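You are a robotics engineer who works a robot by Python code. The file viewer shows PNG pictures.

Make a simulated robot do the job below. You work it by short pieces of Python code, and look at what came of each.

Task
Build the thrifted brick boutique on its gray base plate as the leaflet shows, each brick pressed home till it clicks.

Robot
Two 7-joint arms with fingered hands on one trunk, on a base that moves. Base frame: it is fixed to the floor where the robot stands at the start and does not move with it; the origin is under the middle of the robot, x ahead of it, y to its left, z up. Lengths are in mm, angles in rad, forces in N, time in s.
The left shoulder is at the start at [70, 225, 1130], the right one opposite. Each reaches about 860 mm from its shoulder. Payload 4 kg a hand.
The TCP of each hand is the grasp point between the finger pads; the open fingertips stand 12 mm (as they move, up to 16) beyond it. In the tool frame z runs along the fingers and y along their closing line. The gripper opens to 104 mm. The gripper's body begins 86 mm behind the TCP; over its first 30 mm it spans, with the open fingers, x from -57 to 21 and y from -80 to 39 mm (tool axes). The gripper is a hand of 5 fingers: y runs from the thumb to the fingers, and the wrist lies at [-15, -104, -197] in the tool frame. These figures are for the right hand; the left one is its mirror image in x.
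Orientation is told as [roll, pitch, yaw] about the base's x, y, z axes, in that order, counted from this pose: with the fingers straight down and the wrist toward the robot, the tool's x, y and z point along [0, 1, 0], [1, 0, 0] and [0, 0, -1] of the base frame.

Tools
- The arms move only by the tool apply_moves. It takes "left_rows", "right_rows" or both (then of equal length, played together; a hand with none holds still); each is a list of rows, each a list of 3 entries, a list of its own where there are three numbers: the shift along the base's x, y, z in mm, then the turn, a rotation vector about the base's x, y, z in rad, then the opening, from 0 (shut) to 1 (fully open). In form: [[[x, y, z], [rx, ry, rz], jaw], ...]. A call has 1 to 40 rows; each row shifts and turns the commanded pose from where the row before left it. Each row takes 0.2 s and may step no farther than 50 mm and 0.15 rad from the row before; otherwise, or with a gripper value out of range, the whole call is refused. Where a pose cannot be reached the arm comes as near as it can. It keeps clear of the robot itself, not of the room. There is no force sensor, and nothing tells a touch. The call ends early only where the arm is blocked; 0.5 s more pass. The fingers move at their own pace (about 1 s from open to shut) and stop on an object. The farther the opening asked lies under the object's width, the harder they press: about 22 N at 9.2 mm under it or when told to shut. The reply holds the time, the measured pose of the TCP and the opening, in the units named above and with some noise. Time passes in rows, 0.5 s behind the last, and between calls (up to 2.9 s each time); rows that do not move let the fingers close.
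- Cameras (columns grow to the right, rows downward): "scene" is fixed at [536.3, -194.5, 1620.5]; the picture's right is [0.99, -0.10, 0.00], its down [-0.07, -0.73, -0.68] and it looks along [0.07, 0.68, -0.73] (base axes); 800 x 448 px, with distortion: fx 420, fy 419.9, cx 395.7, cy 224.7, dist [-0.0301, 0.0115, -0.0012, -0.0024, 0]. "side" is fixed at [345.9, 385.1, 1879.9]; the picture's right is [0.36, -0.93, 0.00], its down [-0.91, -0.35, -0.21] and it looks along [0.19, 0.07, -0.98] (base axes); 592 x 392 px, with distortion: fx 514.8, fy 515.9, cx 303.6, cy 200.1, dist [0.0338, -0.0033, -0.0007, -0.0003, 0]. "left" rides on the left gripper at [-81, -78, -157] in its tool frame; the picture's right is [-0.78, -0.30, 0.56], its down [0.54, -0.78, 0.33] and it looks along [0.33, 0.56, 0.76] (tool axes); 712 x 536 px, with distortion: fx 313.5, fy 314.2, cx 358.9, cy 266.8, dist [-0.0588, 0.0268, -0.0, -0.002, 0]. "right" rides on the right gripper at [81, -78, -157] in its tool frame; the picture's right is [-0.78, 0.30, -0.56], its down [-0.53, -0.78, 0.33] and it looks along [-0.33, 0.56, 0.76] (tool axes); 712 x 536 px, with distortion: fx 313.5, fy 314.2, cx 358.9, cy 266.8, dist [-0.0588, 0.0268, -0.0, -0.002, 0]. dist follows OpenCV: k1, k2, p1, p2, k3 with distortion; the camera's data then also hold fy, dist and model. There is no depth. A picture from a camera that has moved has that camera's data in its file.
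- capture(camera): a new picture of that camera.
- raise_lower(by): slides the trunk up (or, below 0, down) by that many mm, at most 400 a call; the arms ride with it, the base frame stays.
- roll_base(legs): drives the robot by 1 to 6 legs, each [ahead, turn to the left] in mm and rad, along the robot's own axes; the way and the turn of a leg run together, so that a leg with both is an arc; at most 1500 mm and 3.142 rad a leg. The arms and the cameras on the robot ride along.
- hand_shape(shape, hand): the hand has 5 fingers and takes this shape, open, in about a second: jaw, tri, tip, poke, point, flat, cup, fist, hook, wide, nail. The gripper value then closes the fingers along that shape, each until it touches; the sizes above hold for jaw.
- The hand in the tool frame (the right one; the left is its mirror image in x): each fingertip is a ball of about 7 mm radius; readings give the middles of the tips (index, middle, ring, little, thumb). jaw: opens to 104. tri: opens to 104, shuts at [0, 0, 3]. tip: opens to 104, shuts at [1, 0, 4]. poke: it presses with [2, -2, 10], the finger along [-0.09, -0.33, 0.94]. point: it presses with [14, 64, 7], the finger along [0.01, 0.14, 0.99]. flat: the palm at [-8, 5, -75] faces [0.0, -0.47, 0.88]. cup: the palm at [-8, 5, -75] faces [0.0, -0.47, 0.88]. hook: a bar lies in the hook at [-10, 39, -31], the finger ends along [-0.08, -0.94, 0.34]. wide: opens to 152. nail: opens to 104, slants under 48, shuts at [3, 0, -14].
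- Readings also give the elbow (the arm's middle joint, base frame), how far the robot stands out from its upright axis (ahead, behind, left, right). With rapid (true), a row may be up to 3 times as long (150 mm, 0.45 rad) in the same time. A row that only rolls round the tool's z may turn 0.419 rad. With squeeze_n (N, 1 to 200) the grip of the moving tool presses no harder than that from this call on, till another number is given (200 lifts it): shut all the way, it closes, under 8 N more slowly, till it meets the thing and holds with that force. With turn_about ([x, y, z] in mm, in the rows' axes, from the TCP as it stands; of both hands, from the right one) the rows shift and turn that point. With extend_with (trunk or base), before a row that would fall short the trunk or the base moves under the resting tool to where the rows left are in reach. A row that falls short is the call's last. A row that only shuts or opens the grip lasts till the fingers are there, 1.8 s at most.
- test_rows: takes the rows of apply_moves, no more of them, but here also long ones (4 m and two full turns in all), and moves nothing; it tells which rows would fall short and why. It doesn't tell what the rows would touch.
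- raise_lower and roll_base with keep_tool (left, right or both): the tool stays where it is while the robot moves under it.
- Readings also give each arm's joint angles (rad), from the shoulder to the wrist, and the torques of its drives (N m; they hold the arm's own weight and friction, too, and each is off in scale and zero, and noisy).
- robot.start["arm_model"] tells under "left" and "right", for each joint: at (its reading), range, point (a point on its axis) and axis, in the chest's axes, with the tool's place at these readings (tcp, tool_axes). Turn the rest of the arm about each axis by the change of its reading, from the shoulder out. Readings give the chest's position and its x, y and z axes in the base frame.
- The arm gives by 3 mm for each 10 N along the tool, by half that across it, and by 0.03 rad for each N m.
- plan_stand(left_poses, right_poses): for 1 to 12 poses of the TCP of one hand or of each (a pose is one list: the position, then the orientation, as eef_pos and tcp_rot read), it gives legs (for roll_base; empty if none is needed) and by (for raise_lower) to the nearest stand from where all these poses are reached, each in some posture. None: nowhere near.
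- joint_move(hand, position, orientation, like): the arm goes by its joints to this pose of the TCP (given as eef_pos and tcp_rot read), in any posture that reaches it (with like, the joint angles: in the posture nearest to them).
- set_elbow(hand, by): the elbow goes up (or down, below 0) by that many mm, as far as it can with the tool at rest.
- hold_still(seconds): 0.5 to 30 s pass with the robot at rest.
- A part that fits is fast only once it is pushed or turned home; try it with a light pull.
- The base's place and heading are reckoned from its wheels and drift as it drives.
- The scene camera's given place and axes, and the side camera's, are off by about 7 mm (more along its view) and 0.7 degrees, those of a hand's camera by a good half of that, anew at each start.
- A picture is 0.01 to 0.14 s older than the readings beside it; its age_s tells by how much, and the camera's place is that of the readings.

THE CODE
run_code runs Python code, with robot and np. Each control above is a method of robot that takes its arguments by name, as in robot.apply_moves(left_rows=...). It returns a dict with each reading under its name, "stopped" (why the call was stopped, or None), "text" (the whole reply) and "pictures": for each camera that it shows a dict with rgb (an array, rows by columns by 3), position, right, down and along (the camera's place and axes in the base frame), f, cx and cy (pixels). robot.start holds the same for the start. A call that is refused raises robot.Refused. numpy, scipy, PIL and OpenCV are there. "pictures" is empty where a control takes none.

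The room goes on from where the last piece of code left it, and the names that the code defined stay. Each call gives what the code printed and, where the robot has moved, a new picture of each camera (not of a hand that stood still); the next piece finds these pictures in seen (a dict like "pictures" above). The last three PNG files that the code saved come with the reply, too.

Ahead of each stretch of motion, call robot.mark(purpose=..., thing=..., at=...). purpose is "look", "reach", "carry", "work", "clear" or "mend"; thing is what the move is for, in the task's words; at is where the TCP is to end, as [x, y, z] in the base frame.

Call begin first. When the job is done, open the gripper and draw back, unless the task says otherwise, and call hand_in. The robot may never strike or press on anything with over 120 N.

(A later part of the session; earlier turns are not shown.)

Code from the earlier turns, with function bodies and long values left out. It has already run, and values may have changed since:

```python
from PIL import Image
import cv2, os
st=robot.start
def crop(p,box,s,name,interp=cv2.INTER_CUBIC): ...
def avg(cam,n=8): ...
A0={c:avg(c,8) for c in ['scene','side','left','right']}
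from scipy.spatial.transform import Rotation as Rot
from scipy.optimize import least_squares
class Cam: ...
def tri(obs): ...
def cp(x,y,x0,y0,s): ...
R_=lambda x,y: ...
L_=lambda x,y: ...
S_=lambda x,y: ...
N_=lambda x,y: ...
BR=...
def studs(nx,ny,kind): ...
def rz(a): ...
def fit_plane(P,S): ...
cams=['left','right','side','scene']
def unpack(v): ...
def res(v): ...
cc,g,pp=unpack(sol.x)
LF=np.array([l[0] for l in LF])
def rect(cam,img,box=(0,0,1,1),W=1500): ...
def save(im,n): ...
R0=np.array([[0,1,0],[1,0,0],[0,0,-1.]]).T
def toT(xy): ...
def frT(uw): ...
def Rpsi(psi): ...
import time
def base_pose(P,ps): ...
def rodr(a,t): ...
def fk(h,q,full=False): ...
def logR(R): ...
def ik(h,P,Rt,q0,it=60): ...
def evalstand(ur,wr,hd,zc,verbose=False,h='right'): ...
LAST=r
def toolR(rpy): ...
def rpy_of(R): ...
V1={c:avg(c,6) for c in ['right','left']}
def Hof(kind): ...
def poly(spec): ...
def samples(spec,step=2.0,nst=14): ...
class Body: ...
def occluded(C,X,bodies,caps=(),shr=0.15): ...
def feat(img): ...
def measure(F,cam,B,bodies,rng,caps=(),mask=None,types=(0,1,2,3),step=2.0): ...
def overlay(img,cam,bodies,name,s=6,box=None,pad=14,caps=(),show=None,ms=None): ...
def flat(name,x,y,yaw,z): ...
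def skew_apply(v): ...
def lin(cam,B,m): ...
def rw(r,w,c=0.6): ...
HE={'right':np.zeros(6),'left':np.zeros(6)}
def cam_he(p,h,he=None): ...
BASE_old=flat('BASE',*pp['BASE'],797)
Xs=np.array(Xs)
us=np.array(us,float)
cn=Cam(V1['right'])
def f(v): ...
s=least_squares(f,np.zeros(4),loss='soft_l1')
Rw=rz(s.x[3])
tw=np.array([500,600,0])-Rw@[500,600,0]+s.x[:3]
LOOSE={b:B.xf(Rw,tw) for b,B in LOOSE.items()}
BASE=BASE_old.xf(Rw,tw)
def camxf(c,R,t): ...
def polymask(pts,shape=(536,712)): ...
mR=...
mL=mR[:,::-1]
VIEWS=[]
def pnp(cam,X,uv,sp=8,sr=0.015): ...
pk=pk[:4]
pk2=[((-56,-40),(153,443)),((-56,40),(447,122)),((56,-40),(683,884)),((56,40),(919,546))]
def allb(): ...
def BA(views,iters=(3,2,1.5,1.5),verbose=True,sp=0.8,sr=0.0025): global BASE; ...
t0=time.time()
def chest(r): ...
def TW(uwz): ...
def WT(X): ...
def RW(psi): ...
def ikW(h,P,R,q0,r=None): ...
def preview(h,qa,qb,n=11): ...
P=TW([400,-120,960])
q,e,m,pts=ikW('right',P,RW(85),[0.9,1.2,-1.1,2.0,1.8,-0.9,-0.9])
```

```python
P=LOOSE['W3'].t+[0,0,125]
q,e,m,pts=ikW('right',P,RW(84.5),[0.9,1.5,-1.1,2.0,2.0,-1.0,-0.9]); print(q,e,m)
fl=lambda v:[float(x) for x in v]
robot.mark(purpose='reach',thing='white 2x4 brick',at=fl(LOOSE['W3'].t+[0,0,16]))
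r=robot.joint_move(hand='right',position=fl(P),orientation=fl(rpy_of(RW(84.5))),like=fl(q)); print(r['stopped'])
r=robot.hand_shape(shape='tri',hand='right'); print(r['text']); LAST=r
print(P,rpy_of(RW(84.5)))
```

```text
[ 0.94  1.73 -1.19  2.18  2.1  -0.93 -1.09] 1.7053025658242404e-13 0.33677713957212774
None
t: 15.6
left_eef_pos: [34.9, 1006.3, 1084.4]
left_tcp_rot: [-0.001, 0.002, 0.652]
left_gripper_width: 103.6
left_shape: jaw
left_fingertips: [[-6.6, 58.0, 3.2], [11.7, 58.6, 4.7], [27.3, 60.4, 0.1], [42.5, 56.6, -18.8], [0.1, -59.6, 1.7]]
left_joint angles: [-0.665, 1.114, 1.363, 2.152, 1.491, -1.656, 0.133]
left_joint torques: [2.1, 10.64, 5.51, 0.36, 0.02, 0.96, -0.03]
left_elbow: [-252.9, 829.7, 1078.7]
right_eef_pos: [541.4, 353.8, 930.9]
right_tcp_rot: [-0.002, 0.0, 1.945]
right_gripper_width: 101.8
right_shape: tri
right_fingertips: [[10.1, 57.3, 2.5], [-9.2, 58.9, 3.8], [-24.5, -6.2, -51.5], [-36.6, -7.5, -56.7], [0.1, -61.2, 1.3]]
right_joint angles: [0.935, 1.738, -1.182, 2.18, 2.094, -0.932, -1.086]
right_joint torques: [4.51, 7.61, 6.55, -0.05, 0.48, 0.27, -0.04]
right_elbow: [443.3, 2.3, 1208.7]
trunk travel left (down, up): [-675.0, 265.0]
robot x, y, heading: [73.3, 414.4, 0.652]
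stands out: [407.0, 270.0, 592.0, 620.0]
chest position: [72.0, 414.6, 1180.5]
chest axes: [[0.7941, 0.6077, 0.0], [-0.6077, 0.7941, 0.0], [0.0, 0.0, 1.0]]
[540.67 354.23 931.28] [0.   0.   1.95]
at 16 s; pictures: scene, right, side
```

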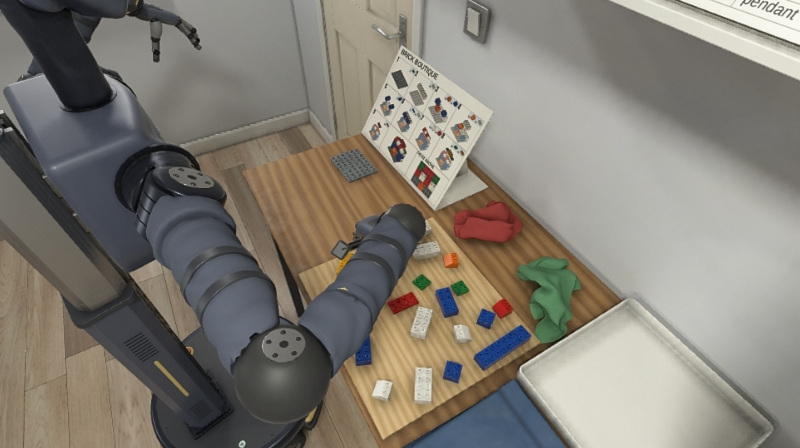

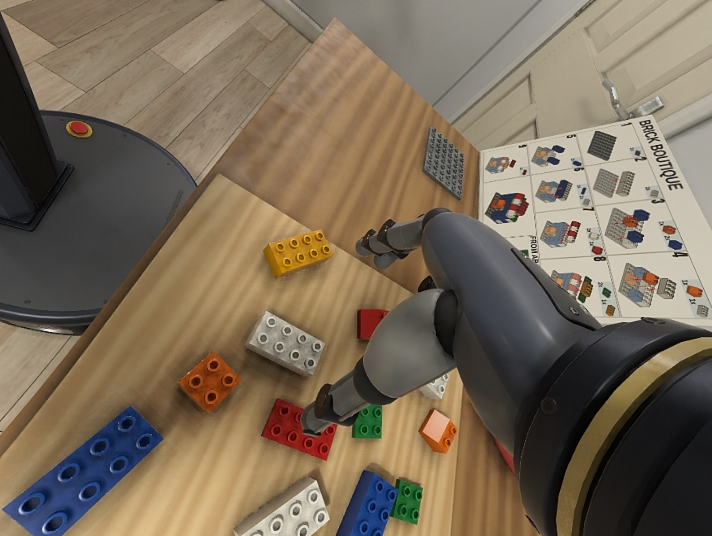

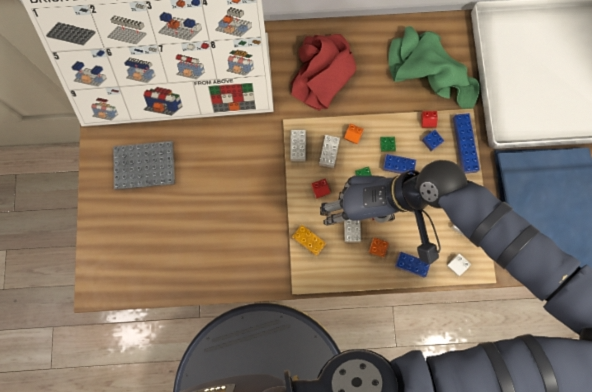

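```python
def fitcam(F,cam,bodies,fitb,mask,rngs=(5,3,2,1.5),caps=(),sp=6,sr=0.012):
    c0=cam
    for rng in rngs:
        ms=[(B,measure(F,cam,B,bodies,rng,caps,mask)) for B in fitb]
        for it in range(4):
            Wt=np.diag([1/sp]*3+[1/sr]*3); e=np.r_[cam.C-c0.C,logR(cam.R.T@c0.R)]
            Hh=Wt@Wt; g=Wt@Wt@e
            for B,m in ms:
                if m is None or len(m['w'])==0: continue
                r,Jb,Jc=lin(cam,B,m); w=rw(r,m['w'],max(0.6,rng/3)); J=Jc*w[:,None]; Hh=Hh+J.T@J; g=g+J.T@(r*w)
            d=-np.linalg.solve(Hh,g); cam=cam.moved(d[:3],d[3:])
    return cam
def addview(h,mask,tag,n=4,extra=[],caps=()):
    p=avg(h,n); F=feat(p['f32']); bl=list(allb().values())
    cam=fitcam(F,cam_he(p,h),bl+extra,bl,mask,caps=caps)
    v=dict(F=F,img=p['rgb'],cam=cam,hand=h,p=p,mask=mask,names=list(allb()),tag=tag,r=LAST,extra=extra,caps=caps); VIEWS.append(v); return v
v=addview('right',mR,'r2'); print(v['cam'].C-cam_he(v['p'],'right').C)
BA(VIEWS,(2,1.5))
overlay(v['img'],v['cam'],list(allb().values()),'a.png',3,(0,110,480,536))
# nominal camera in tool frame
CT={'right':np.array([81.05,-76.6,-157.8]),'left':np.array([-82.5,-79.4,-156.4])}
RT={'right':np.array([[-0.7755,0.2963,-0.5576],[-0.5354,-0.7766,0.332],[-0.3346,0.556,0.7609]]),'left':np.array([[-0.7762,-0.2961,0.5566],[0.535,-0.7764,0.333],[0.3336,0.5563,0.7611]])}
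def toolcam(h,he=None):
    p=dict(A0[h]); p.update(position=CT[h],right=RT[h][0],down=RT[h][1],along=RT[h][2]); return cam_he(p,h,he)
def tipsov(img,h,tips,name,box=(280,200,440,450),s=5,he=None):
    c=toolcam(h,he); x0,y0,x1,y1=box
    im=cv2.resize(np.clip(255*(img[y0:y1,x0:x1]/255.)**0.6,0,255).astype(np.uint8),None,fx=s,fy=s,interpolation=cv2.INTER_CUBIC)
    for t in np.array(tips):
        d=t-c.C; d/=np.linalg.norm(d); a=np.cross(d,[0,0,1]); a/=np.linalg.norm(a); b=np.cross(d,a); th=np.linspace(0,2*np.pi,50)
        for p in c.proj(t+7*(np.cos(th)[:,None]*a+np.sin(th)[:,None]*b)): cv2.circle(im,(int((p[0]-x0+.5)*s),int((p[1]-y0+.5)*s)),1,(255,0,255),-1)
    Image.fromarray(im).save(name)
tipsov(v['img'],'right',LAST['right_fingertips'],'b.png')
tipsov(V1['right']['rgb'],'right',st['right_fingertips'],'c.png')
Rt=toolR(LAST['right_tcp_rot']); c=Cam(v['p']); print(Rt.T@(c.C-np.array(LAST['right_eef_pos'])),np.round(c.R@Rt,4).tolist())
```

```text
[ 0.25 -1.97  2.97]
med res [0.27 0.24 0.25 0.23 0.27 0.32 0.26]
HE {'right': array([ 0.73,  2.44, -6.35,  3.02, -5.18,  2.98]), 'left': array([-0.75, -0.15,  6.45, -5.93, -6.77,  2.26])}
board z 804.9879105298605 +- 2.7819697679445374 BASE t=[501.46 822.72 795.24] rpy=[  0.     0.   -62.89]
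r1 [-0.1  -0.1  -0.89] [-0.65  0.29 -0.43]
l1 [ 0.08  0.24 -0.23] [0.96 1.11 0.66]
r2 [ 0.02 -0.14  1.13] [0.13 1.65 0.63]
[  80.37  -76.61 -157.56] [[-0.7761, 0.2971, -0.5562], [-0.5348, -0.7775, 0.3309], [-0.3341, 0.5542, 0.7623]]
at 16 s; pictures: a.png, b.png, c.png
```

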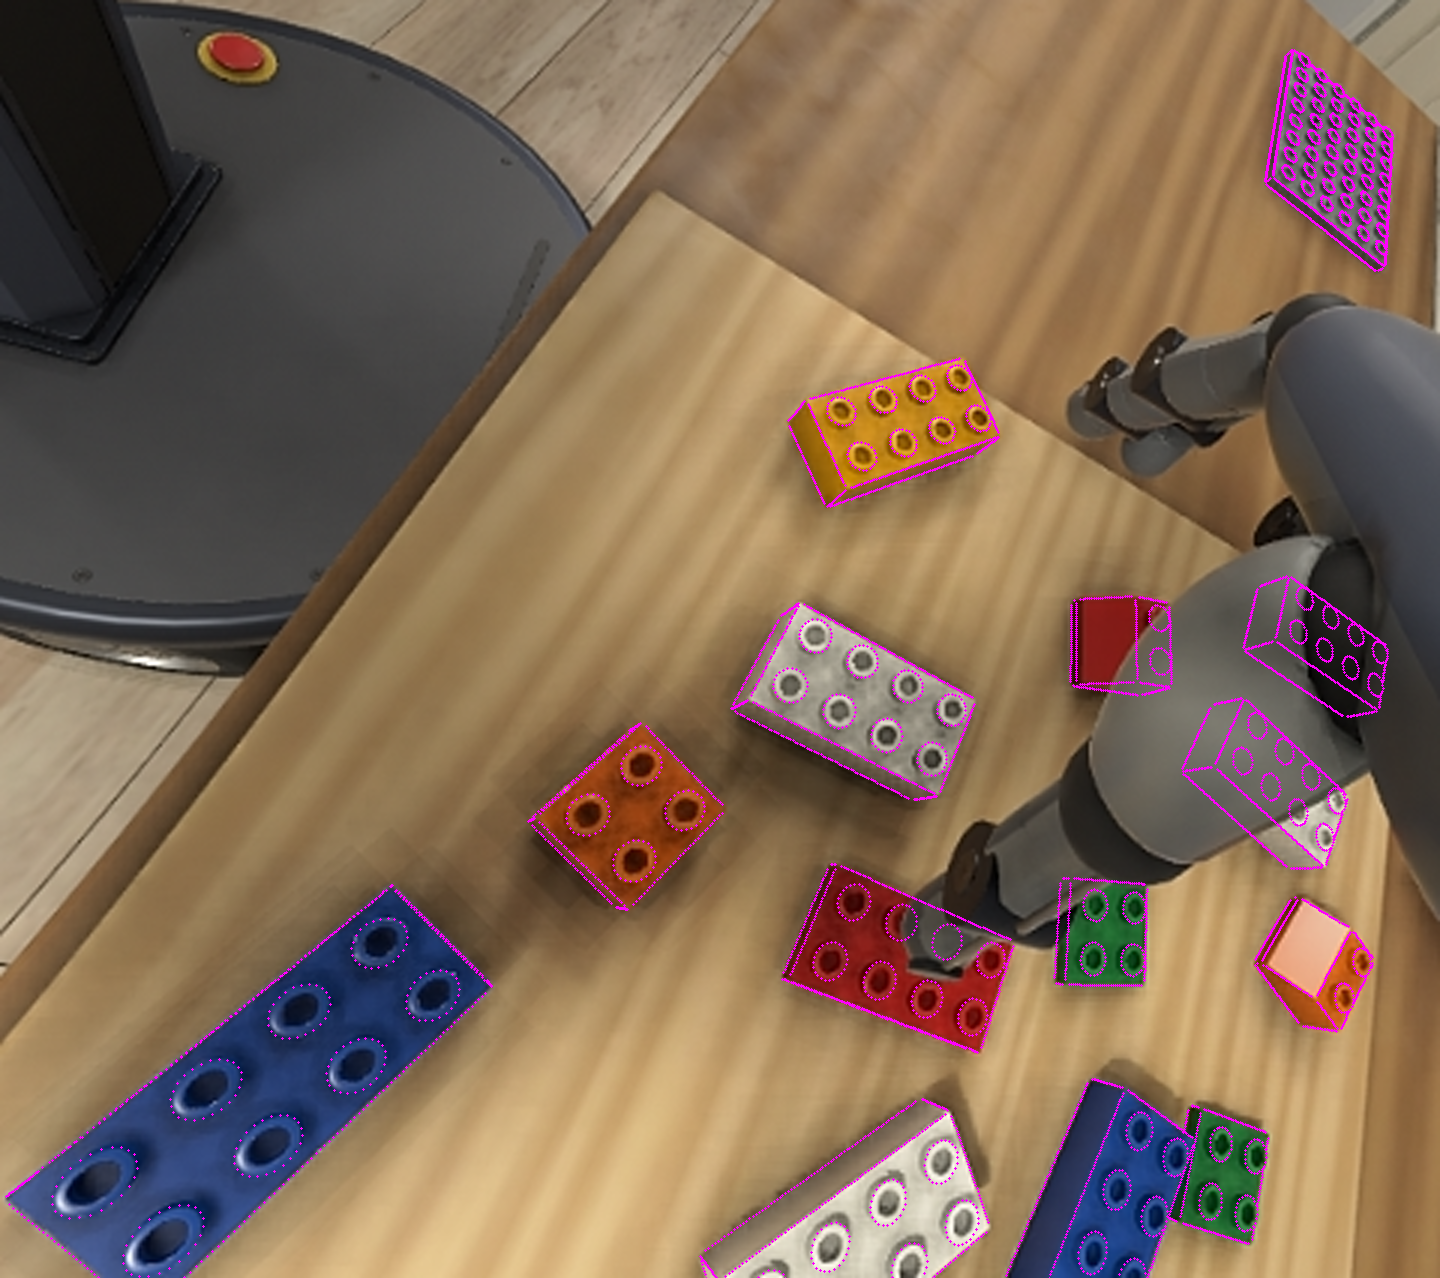

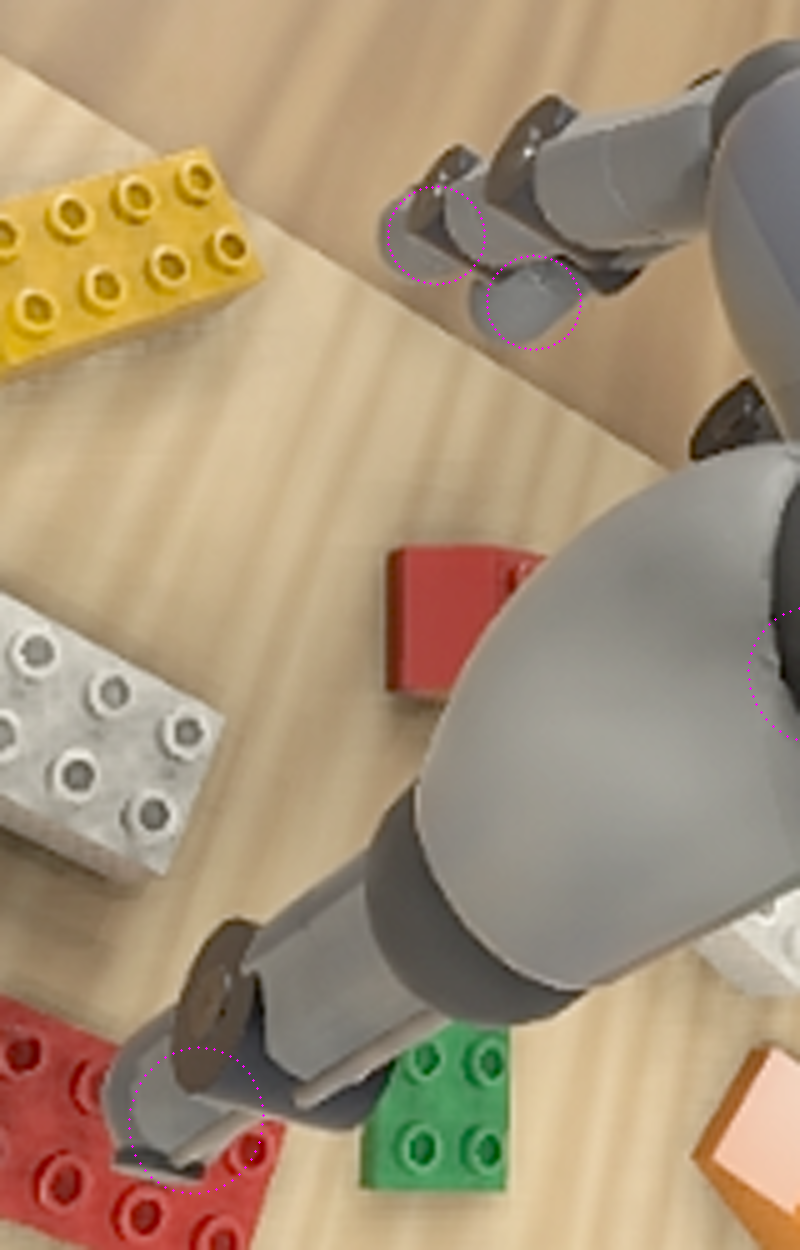

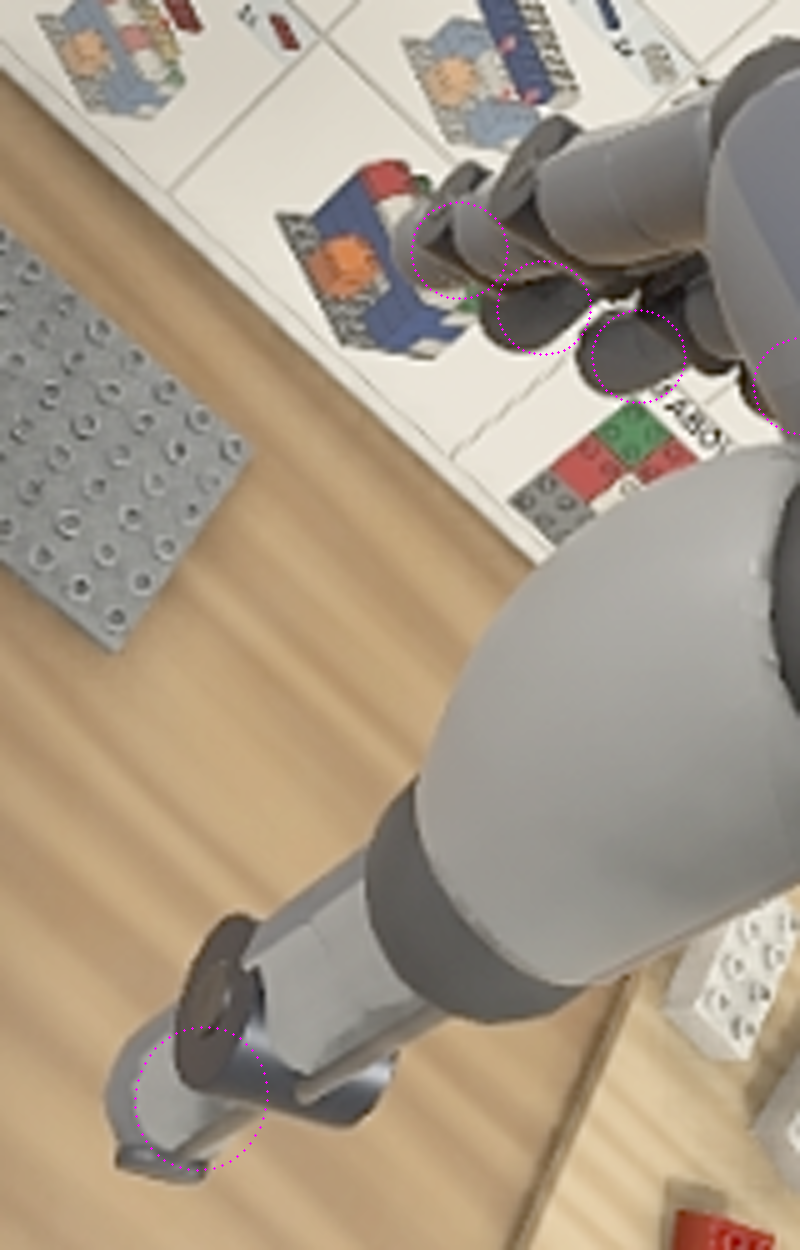

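```python
TIPOBS={'right':[([10.1,57.3,2.5],cp(428,238,280,200,5)),([-9.2,58.9,3.8],cp(520,300,280,200,5)),([0,-60.2,2],cp(172,1105,280,200,5)),([0,-60,2],cp(173,1103,280,200,5)),([5.7,58.7,3.2],cp(443,250,280,200,5)),([-11.1,59.1,4],cp(530,308,280,200,5)),([-27.7,59.7,0.1],cp(624,350,280,200,5))],'left':[]}
import inspect
def BA(views,iters=(2,1.5),verbose=True,sp=0.8,sr=0.0025):
    global BASE
    for rng in iters:
        bd=allb(); nb=list(bd)
        ib={b:3*i for i,b in enumerate(nb)}; n=3*len(nb); iz=n; n+=2; ih={'right':n,'left':n+6}; n+=12; iv=n; n+=6*len(views)
        for k,v in enumerate(views):
            if v.get('frozen') and 'm' in v: continue
            vb=[bd[b] for b in v['names'] if b in bd]
            v['m']={B.name:measure(v['F'],v['cam'],B,vb+v.get('extra',[]),rng,v.get('caps',()),v['mask'],types=(0,1,2,3) if v['tag'] not in('start side','start scene') else (0,3)) for B in vb}
        for it in range(3):
            bd=allb(); Hh=np.zeros((n,n)); g=np.zeros(n); st_=[]
            def add(idx,J,r):
                Hh[np.ix_(idx,idx)]+=J.T@J; g[idx]+=J.T@r
            for k,v in enumerate(views):
                rr=[np.zeros(1)]
                for b,m in v['m'].items():
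                    if m is None or len(m['w'])==0 or b not in bd: continue
                    r,Jb,Jc=lin(v['cam'],bd[b],m); w=rw(r,m['w']); rr.append(r)
                    J=np.c_[Jb[:,[0,1,5,2]],Jc]*w[:,None]
                    add([ib[b],ib[b]+1,ib[b]+2,iz+(b=='BASE')]+list(range(iv+6*k,iv+6*k+6)),J,r*w)
                st_.append(np.median(np.abs(np.concatenate(rr))))
                if v['hand']:
                    c0=cam_he(v['p'],v['hand']); e=np.r_[v['cam'].C-c0.C,logR(v['cam'].R.T@c0.R)]
                    Wt=np.diag([1/sp]*3+[1/sr]*3); Rb=np.kron(np.eye(2),c0.R.T); v['e']=e
                    add(list(range(iv+6*k,iv+6*k+6))+list(range(ih[v['hand']],ih[v['hand']]+6)),Wt@np.c_[np.eye(6),-Rb],Wt@e)
            for h in ih:
                idx=list(range(ih[h],ih[h]+6)); Wt=np.diag([1/3.5]*3+[1/0.006]*3); add(idx,Wt,Wt@HE[h])
                if TIPOBS[h]:
                    X=np.array([a for a,b in TIPOBS[h]],float); U=np.array([b for a,b in TIPOBS[h]])
                    f=lambda he:((toolcam(h,he).proj(X)-U)/1.5).ravel(); r0=f(HE[h]); ep=np.array([.01]*3+[1e-5]*3)
                    add(idx,np.stack([(f(HE[h]+np.eye(6)[i]*ep[i])-r0)/ep[i] for i in range(6)],1),r0)
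            d=-np.linalg.solve(Hh+1e-6*np.eye(n),g)
            for b in nb:
                B=bd[b].moved(np.array([d[ib[b]],d[ib[b]+1],d[iz+(b=='BASE')]]),[0,0,d[ib[b]+2]])
                if b=='BASE': BASE=B
                else: LOOSE[b]=B
            for h in ih: HE[h]=HE[h]+d[ih[h]:ih[h]+6]
            for k,v in enumerate(views): v['cam']=v['cam'].moved(d[iv+6*k:iv+6*k+3],d[iv+6*k+3:iv+6*k+6])
    cov=np.linalg.inv(Hh+1e-6*np.eye(n))
    if verbose:
        print('med res',np.array(st_)); print('HE',{h:np.r_[HE[h][:3],HE[h][3:]*1e3] for h in HE}); print('board z',list(LOOSE.values())[0].t[2],'+-',np.sqrt(cov[iz,iz]),BASE)
        for v in views:
            if v['hand']: print(v['tag'],v['e'][:3],v['e'][3:]*1e3)
for v in VIEWS: v['frozen']=True
BA(VIEWS,(1.5,)); print(LOOSE['W3'])
tipsov(VIEWS[-1]['img'],'right',LAST['right_fingertips'],'b.png')
# left rest pose candidates
cl=toolcam('left')
def lookpose(camT,tgtT,uv,roll):
    # tool pose so that the left camera at camT sees tgtT at pixel uv; roll about the view ray
    C=TW(camT); d=TW(tgtT)-C; d/=np.linalg.norm(d); dt=cl.ray(np.array(uv,float))
    def frame(a,up): 
        x=np.cross(a,up); x/=np.linalg.norm(x); return np.stack([a,x,np.cross(a,x)],1)
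    R=Rot.from_rotvec(d*np.radians(roll)).as_matrix()@frame(d,np.array([0,0,1.]))@frame(dt,np.array([0,0,-1.])).T
    return C-R@cl.C,R
for camT,uv,roll in [((-230,-150,930),(540,200),0),((-230,-150,930),(560,170),0),((-230,-150,930),(560,230),30),((-270,-60,930),(560,200),0),((-270,-60,930),(520,150),40),((-130,-250,930),(560,200),0),((-130,-250,930),(560,200),30)]:
    P,R=lookpose(camT,(0,10,835),uv,roll); q,e,m,pts=ikW('left',P,R,LAST['left_joint angles']); c,Rc=chest(LAST)
    print(camT,uv,roll,'tcp',WT(P),'fing',WT(P+R@[0,60,5]),'thumb',WT(P+R@[0,-60,5]),'wrist',WT(P+R@[15,-104,-197]),'rpy',rpy_of(R),round(e,1),round(m,2),q)
```

```text
med res [0.27 0.24 0.25 0.23 0.27 0.32 0.26]
HE {'right': array([ 2.9 ,  2.71, -7.3 ,  4.02, -5.44,  1.31]), 'left': array([-0.83, -0.8 ,  5.53, -6.08, -6.47,  0.72])}
board z 806.8604805876492 +- 1.1358686256681356 BASE t=[502.09 822.57 797.04] rpy=[  0.     0.   -62.78]
r1 [-0.27  0.34 -0.94] [-0.06  0.47 -0.29]
l1 [ 0.09  0.21 -0.18] [0.84 0.97 0.87]
r2 [ 0.17 -0.55  1.12] [-0.31  1.8   0.48]
W3 t=[540.84 355.04 806.86] rpy=[ 0.    0.   21.83]
(-230, -150, 930) (540, 200) 0 tcp [-183.      8.68  839.65] fing [-159.33   53.51  872.13] thumb [-201.29  -32.41  799.63] wrist [-336.9  -130.7   921.75] rpy [-0.32 -0.65  0.02] 0.0 0.96 [ 0.46  0.58 -0.26  1.18  1.9  -0.93 -1.13]
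(-230, -150, 930) (560, 170) 0 tcp [-197.67    2.82  824.4 ] fing [-177.56   52.34  852.11] thumb [-212.81  -43.26  788.72] wrist [-338.23 -140.6   921.98] rpy [-0.35 -0.56  0.12] 0.0 1.02 [ 0.44  0.63 -0.3   1.22  1.85 -0.84 -0.99]
(-230, -150, 930) (560, 230) 30 tcp [-169.56   26.26  901.22] fing [-134.5    51.15  943.37] thumb [-199.76    7.34  852.69] wrist [-332.23 -118.49  950.58] rpy [ 0.23 -0.86 -0.5 ] 0.0 0.89 [ 0.49  0.52 -0.15  1.22  1.97 -1.04 -1.56]
(-270, -60, 930) (560, 200) 0 tcp [-177.86   73.95  834.52] fing [-143.45  112.14  865.87] thumb [-205.84   37.43  795.69] wrist [-366.9   -12.13  916.38] rpy [-0.4  -0.62 -0.22] 658.5 0.0 [-1.15  2.16  1.26  1.28  2.86 -0.71 -1.77]
(-270, -60, 930) (520, 150) 40 tcp [-161.36   91.05  899.48] fing [-109.29   94.7   929.49] thumb [-208.78   92.76  862.43] wrist [-343.81   -3.49  986.8 ] rpy [ 0.55 -0.59 -1.08] 0.0 0.39 [ 1.05  0.38 -0.46  0.43  1.95 -1.43 -2.14]
(-130, -250, 930) (560, 200) 0 tcp [-169.84  -91.46  836.05] fing [-176.18  -40.78  867.93] thumb [-160.5  -136.12  796.77] wrist [-229.7  -291.4   915.37] rpy [-0.41 -0.63  0.64] 0.0 0.58 [-0.17  0.69 -0.15  1.93  0.66 -0.26  0.31]
(-130, -250, 930) (560, 200) 30 tcp [-171.44  -69.79  893.15] fing [-153.77  -28.22  932.96] thumb [-188.23 -104.06  846.58] wrist [-233.15 -275.57  953.95] rpy [ 0.22 -0.8   0.05] 0.0 0.54 [-0.07  0.82 -0.23  1.98  0.64 -0.16 -0.03]
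at 16 s; pictures: b.png
```

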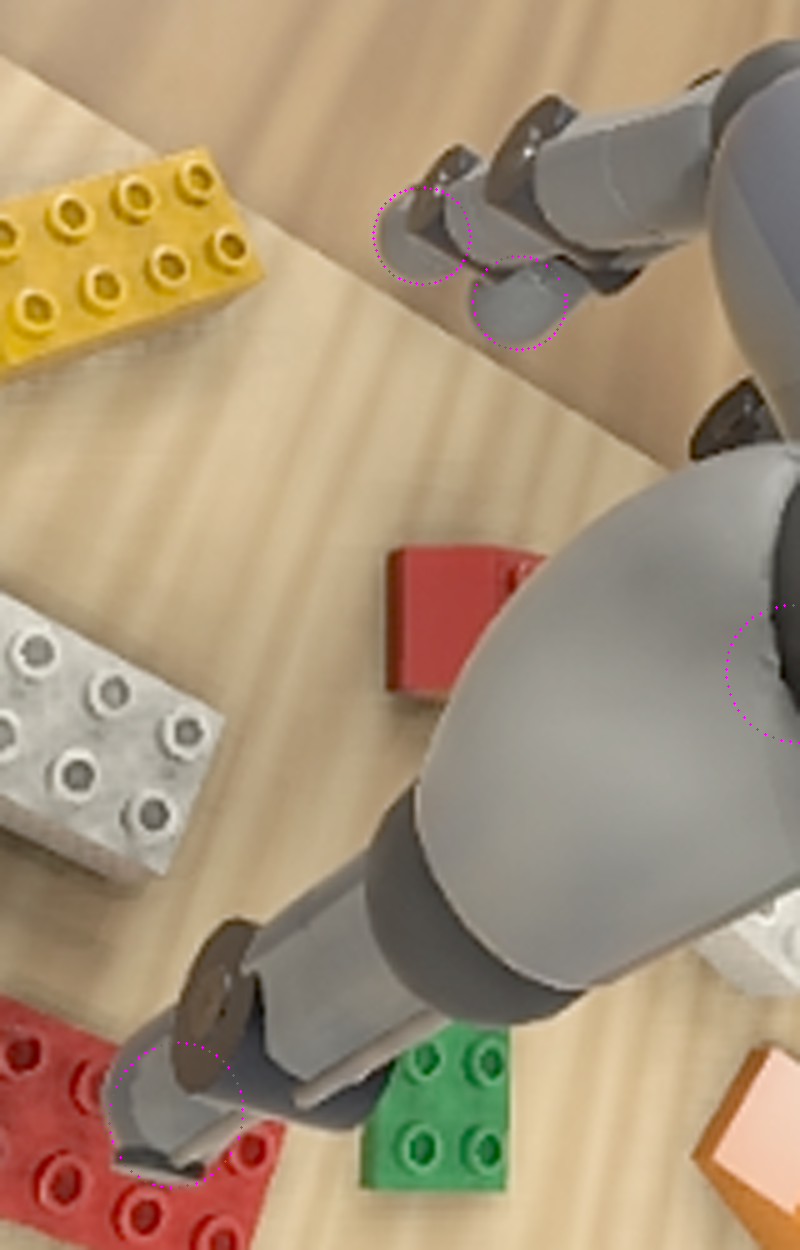

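```python
from scipy.spatial.transform import Slerp
CMD={'right':[P0:=np.array([540.67,354.23,931.28]),rz(1.9475)@R0,1.0],'left':[np.array([34.8,1006.6,1084.3]),toolR([0,0.0015,0.652]),1.0]}
CMD['right'][1]=rz(np.radians(-62.89+90+84.5))@R0
def mkpath(h,wps,v=42,wv=0.135,n=None,round_=40,ease=True):
    # wps: list of (P,R,jaw); returns list of poses, corners rounded
    pts=[tuple(CMD[h])]+[(np.array(p,float),R,j) for p,R,j in wps]
    rv=[np.zeros(3)]
    S=[0]
    for a,b in zip(pts[:-1],pts[1:]): S.append(S[-1]+max(np.linalg.norm(b[0]-a[0])/v,np.linalg.norm(logR(b[1]@a[1].T))/wv,1e-3))
    S=np.array(S); ss=np.linspace(0,S[-1],600)
    Pp=np.stack([np.interp(ss,S,[p[0][i] for p in pts]) for i in range(3)],1); J=np.interp(ss,S,[p[2] for p in pts])
    if len(pts)>2 and round_>0:
        k=min(250,max(1,int(round_/v/S[-1]*600/2))); ext=np.vstack([2*Pp[0]-Pp[k:0:-1],Pp,2*Pp[-1]-Pp[-2:-k-2:-1]])
        Pp=np.stack([np.convolve(ext[:,i],np.ones(2*k+1)/(2*k+1),'valid') for i in range(3)],1)
    sl=Slerp(S,Rot.from_matrix([p[1] for p in pts]))
    if n is None: n=int(np.ceil(S[-1]+(1.6 if ease and S[-1]>0.6 else 0)))
    n=max(n,1); sp=np.ones(n)
    if ease and n>=3: sp[0]=0.55; sp[-1]=0.3; sp[-2]=0.7 if n>3 else 1
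    tt=np.minimum(np.cumsum(sp)/sp.sum()*S[-1],S[-1])
    return [(np.array([np.interp(t,ss,Pp[:,i]) for i in range(3)]),sl(t).as_matrix(),float(np.interp(t,ss,J))) for t in tt]
def torows(h,poses):
    rows=[];p,R,j=CMD[h]
    for p2,R2,j2 in poses:
        rows.append([fl(p2-p),fl(Rot.from_matrix(R2@R.T).as_rotvec()),float(np.clip(j2,0,1))]); p,R=p2,R2
    return rows
def err(h='right'):
    return np.array(LAST[h+'_eef_pos'])-CMD[h][0], Rot.from_matrix(toolR(LAST[h+'_tcp_rot'])@CMD[h][1].T).as_rotvec()*1e3
LOG=[]
def play(right=None,left=None,quiet=False,**kw):
    global LAST
    a={}
    if right and left:
        n=max(len(right),len(left)); right=right+[right[-1]]*(n-len(right)); left=left+[left[-1]]*(n-len(left))
    if right: a['right_rows']=torows('right',right)
    if left: a['left_rows']=torows('left',left)
    r=robot.apply_moves(**a,**kw); LAST=r
    if right: CMD['right']=list(right[-1])
    if left: CMD['left']=list(left[-1])
    LOG.append((r['t'],CMD['right'][0].copy(),CMD['right'][1].copy(),{k:v for k,v in r.items() if k!='pictures'}))
    if r['stopped']: print('STOPPED',r['stopped'],r['text'])
    if not quiet:
        e=err(); print('t',r['t'],'err',e[0],e[1],'w',r['right_gripper_width'],'tips',[r['right_fingertips'][i] for i in (0,1,4)],'q',np.array(r['right_joint angles']),'chest z',r['chest position'][2])
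    return r
PLf,RLf=lookpose((-215,-135,918),(0,10,835),(560,200),12)
print(WT(PLf),WT(PLf+RLf@[15,-104,-197]),ikW('left',PLf,RLf,LAST['left_joint angles'])[:3])
lp=mkpath('left',[(PLf,RLf,0.15)])
B=LOOSE['W3']; Rg=rz(np.radians(B.ang()[2]+90))@R0
rp=mkpath('right',[(B.t+[0,0,52],Rg,0.46)],v=25)
print(len(lp),len(rp)); print(robot.test_rows(left_rows=torows('left',lp))['text'])
```

```text
[-170.03   33.76  846.96] [-321.87 -113.86  917.68] (array([ 0.49,  0.51, -0.24,  1.13,  1.91, -0.92, -1.3 ]), np.float64(4.831690603168681e-13), np.float64(0.9157175816946461))
14 5
left hand would fall short: row 9, 10, 11, 12, 13, 14 (row 9: joint 1, 5 at its end (1 is at the shoulder); short by 23.0 mm and 0.052 rad; another posture of the arm reaches the last pose; with extend_with the robot looks for a place from which the rows are in reach)
left fingertips at the last pose, as now bent (base frame): [[498.0, 979.0, 886.0], [502.0, 995.0, 883.0], [504.0, 1013.0, 885.0], [493.0, 1032.0, 894.0], [412.0, 992.0, 807.0]]
at 16 s; pictures: scene, side
```

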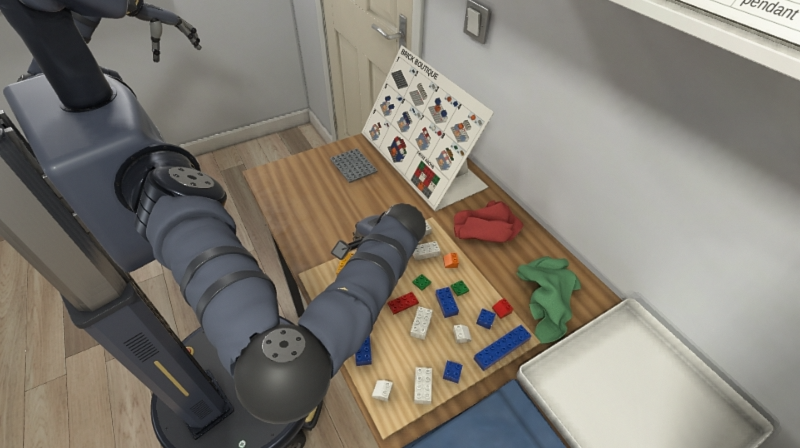

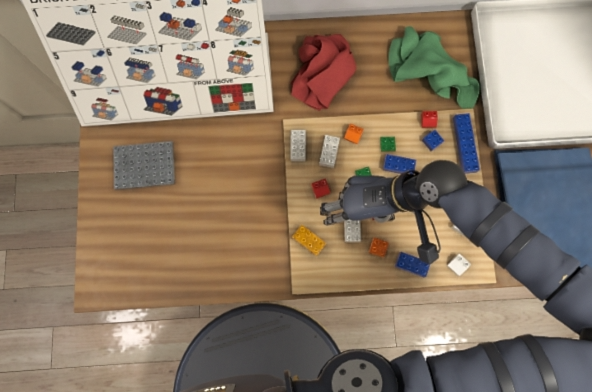

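```python
PL1=PLf+TW([-50,-60,50])-TW([0,0,0])
q,e,m,pts=ikW('left',PL1,RLf,[0.49,0.51,-0.24,1.13,1.91,-0.92,-1.3]); print(q,e,m)
preview('left',LAST['left_joint angles'],q)
qL=q
```

```text
[ 0.34  0.66 -0.07  1.37  1.92 -1.   -1.15] 1.1368683772161603e-13 0.9384294789764474
0.0 tcp [-377.77 -331.36 1085.73] cam [-284.34 -393.72 1242.81] wrist [-374.21 -436.73 1283.  ] elbow [-354.   -668.7  1077.38]
0.1 tcp [-379.69 -314.7  1063.01] cam [-305.76 -393.   1223.31] wrist [-402.31 -428.54 1254.22] elbow [-348.6  -662.21 1056.71]
0.2 tcp [-378.41 -294.12 1039.79] cam [-324.21 -388.69 1199.2 ] wrist [-425.64 -416.57 1220.91] elbow [-342.93 -652.3  1036.29]
0.3 tcp [-373.48 -269.58 1016.61] cam [-338.46 -379.93 1171.17] wrist [-443.13 -400.08 1184.39] elbow [-336.97 -639.01 1016.65]
0.4 tcp [-364.51 -241.23  994.07] cam [-347.41 -366.19 1140.31] wrist [-453.91 -378.67 1146.22] elbow [-330.69 -622.46  998.33]
0.5 tcp [-351.16 -209.47  972.74] cam [-350.18 -347.31 1107.99] wrist [-457.45 -352.33 1108.1 ] elbow [-324.08 -602.85  981.83]
0.6 tcp [-333.26 -174.89  953.11] cam [-346.27 -323.57 1075.66] wrist [-453.55 -321.53 1071.66] elbow [-317.1  -580.47  967.64]
0.7 tcp [-310.79 -138.3   935.58] cam [-335.54 -295.69 1044.69] wrist [-442.38 -287.1  1038.4 ] elbow [-309.72 -555.67  956.17]
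0.8 tcp [-284.   -100.66  920.37] cam [-318.29 -264.76 1016.22] wrist [-424.45 -250.2  1009.49] elbow [-301.93 -528.89  947.79]
0.9 tcp [-253.43  -62.99  907.54] cam [-295.26 -232.05  990.98] wrist [-400.63 -212.15  985.74] elbow [-293.69 -500.61  942.77]
1.0 tcp [-219.99  -26.29  896.96] cam [-267.59 -198.89  969.32] wrist [-372.08 -174.32  967.57] elbow [-285.   -471.34  941.32]
at 16 s; pictures: none, as the robot has not moved
```

```python
q,e,m,pts=ikW('left',PLf,RLf,qL)
robot.mark(purpose='look',thing='gray base plate and leaflet',at=fl(PLf))
r=robot.joint_move(hand='left',position=fl(PLf),orientation=fl(rpy_of(RLf)),like=fl(q)); LAST=r; print(r['stopped'],r['left_eef_pos'],PLf,r['right_eef_pos'])
CMD['left']=[PLf,RLf,1.0]
robot.mark(purpose='reach',thing='white 2x4 brick',at=fl(B.t+[0,0,17]))
r=play(right=rp,left=[(PLf,RLf,j) for j in (0.8,0.6,0.4,0.2,0.15)]); print(err('left'))
```

```text
None [454.0, 988.7, 846.7] [454.35 989.22 846.96] [541.7, 353.7, 930.8]
t 20.1 err [ 0.86 -0.84 -0.96] [-0.93 -0.37  4.28] w 49.8 tips [[9.1, 30.3, 3.4], [-8.4, 30.6, 4.0], [-0.2, -34.0, 3.3]] q [ 0.83  1.65 -1.3   2.1   2.02 -0.77 -1.19] chest z 1180.8
(array([-1.35,  0.68,  0.84]), array([-4.55, -3.32,  1.29]))
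at 20 s; pictures: scene, right, left, side
```

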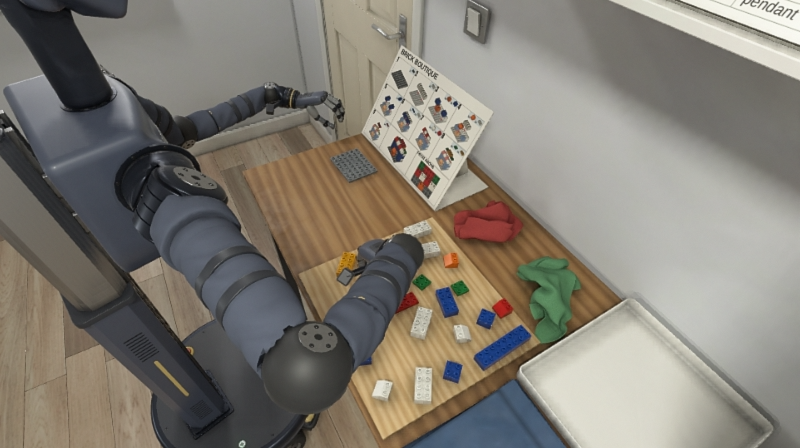

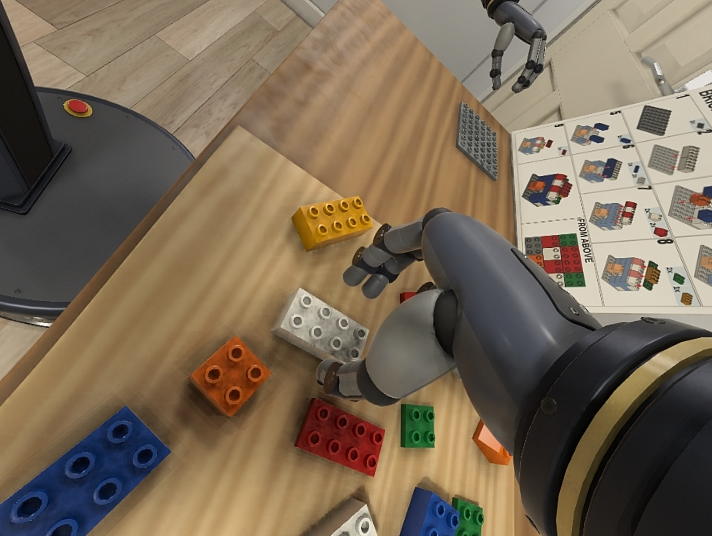

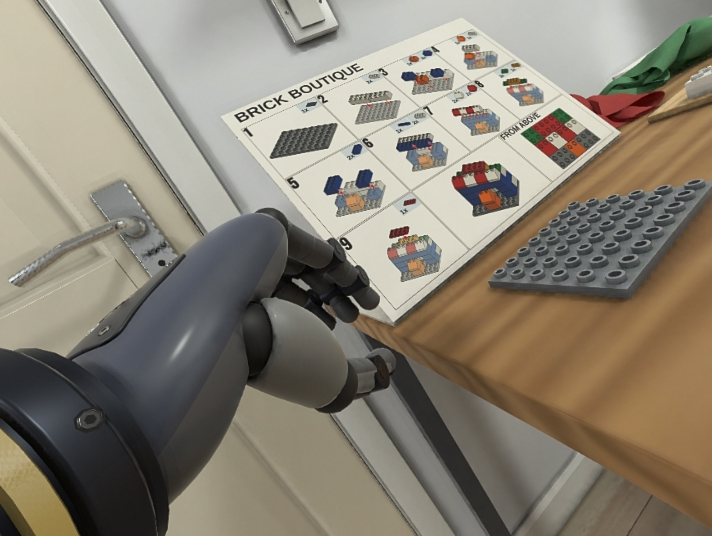

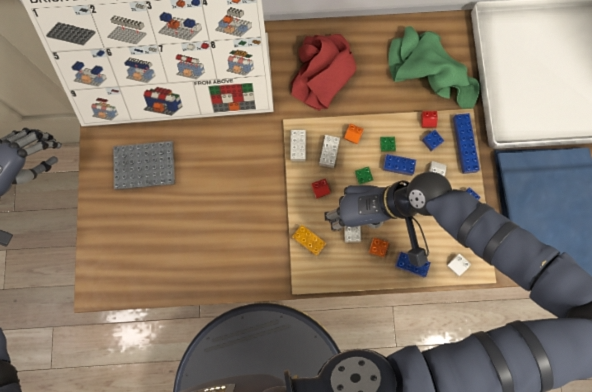

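```python
mR46=polymask([(340,272),(352,248),(382,220),(425,205),(450,203),(500,230),(600,315),(712,318),(712,536),(510,536),(510,450),(465,400),(450,374),(390,410),(350,404),(322,400),(312,372),(325,355),(358,358),(372,322),(420,290),(415,265),(380,302),(358,298),(345,288)])
mL2=polymask([(0,345),(70,345),(110,310),(200,235),(265,203),(340,235),(385,295),(375,320),(400,355),(395,390),(330,418),(250,385),(200,470),(170,536),(0,536)])
vr=addview('right',mR46,'r3'); vl=addview('left',mL2,'l2',8)
BA(VIEWS,(2,1.5))
pl=vl['cam']
uvL=np.array([(221,116),(464,17),(621,131),(393,324)],float)
LF0=np.array([Rw@x+tw for x in LF]); print(pl.proj(LF0))
s=least_squares(lambda v:np.r_[(pl.proj(v.reshape(4,3))-uvL).ravel(),(v.reshape(4,3)-LF0-[-7,-3,10]).ravel()/8],LF0.ravel()); LF=s.x.reshape(4,3)
save(rect(pl,vl['p']['f32'],(0,0,1,1),1600),'a.png')
save(rect(vr['cam'],vr['p']['f32'],(0,0.35,1,1),1600),'b.png')
overlay(vl['img'],pl,[BASE],'c.png',6,(480,170,712,305))
```

```text
med res [0.27 0.24 0.26 0.23 0.28 0.34 0.26 0.3  0.83]
HE {'right': array([ 2.94,  2.53, -7.52,  3.3 , -5.87,  2.83]), 'left': array([ -0.76,  -2.87,   5.61, -10.02,  -6.16,   4.97])}
board z 807.0043047059563 +- 0.9351254936321484 BASE t=[502.09 822.98 796.91] rpy=[  0.     0.   -62.82]
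r1 [-0.51  0.78 -1.01] [-0.58 -0.48  0.08]
l1 [-0.09  0.47  0.16] [ 1.69 -1.61  1.47]
r2 [-0.5  -0.04  1.17] [-0.33  0.94  0.47]
r3 [ 0.92 -0.77 -0.2 ] [-1.68  2.28 -0.63]
l2 [ 0.19 -0.45 -0.12] [ 2.25  3.   -0.08]
[[223.62 128.4 ]
 [459.98  24.37]
 [615.22 141.27]
 [396.22 323.26]]
at 20 s; pictures: a.png, b.png, c.png
```

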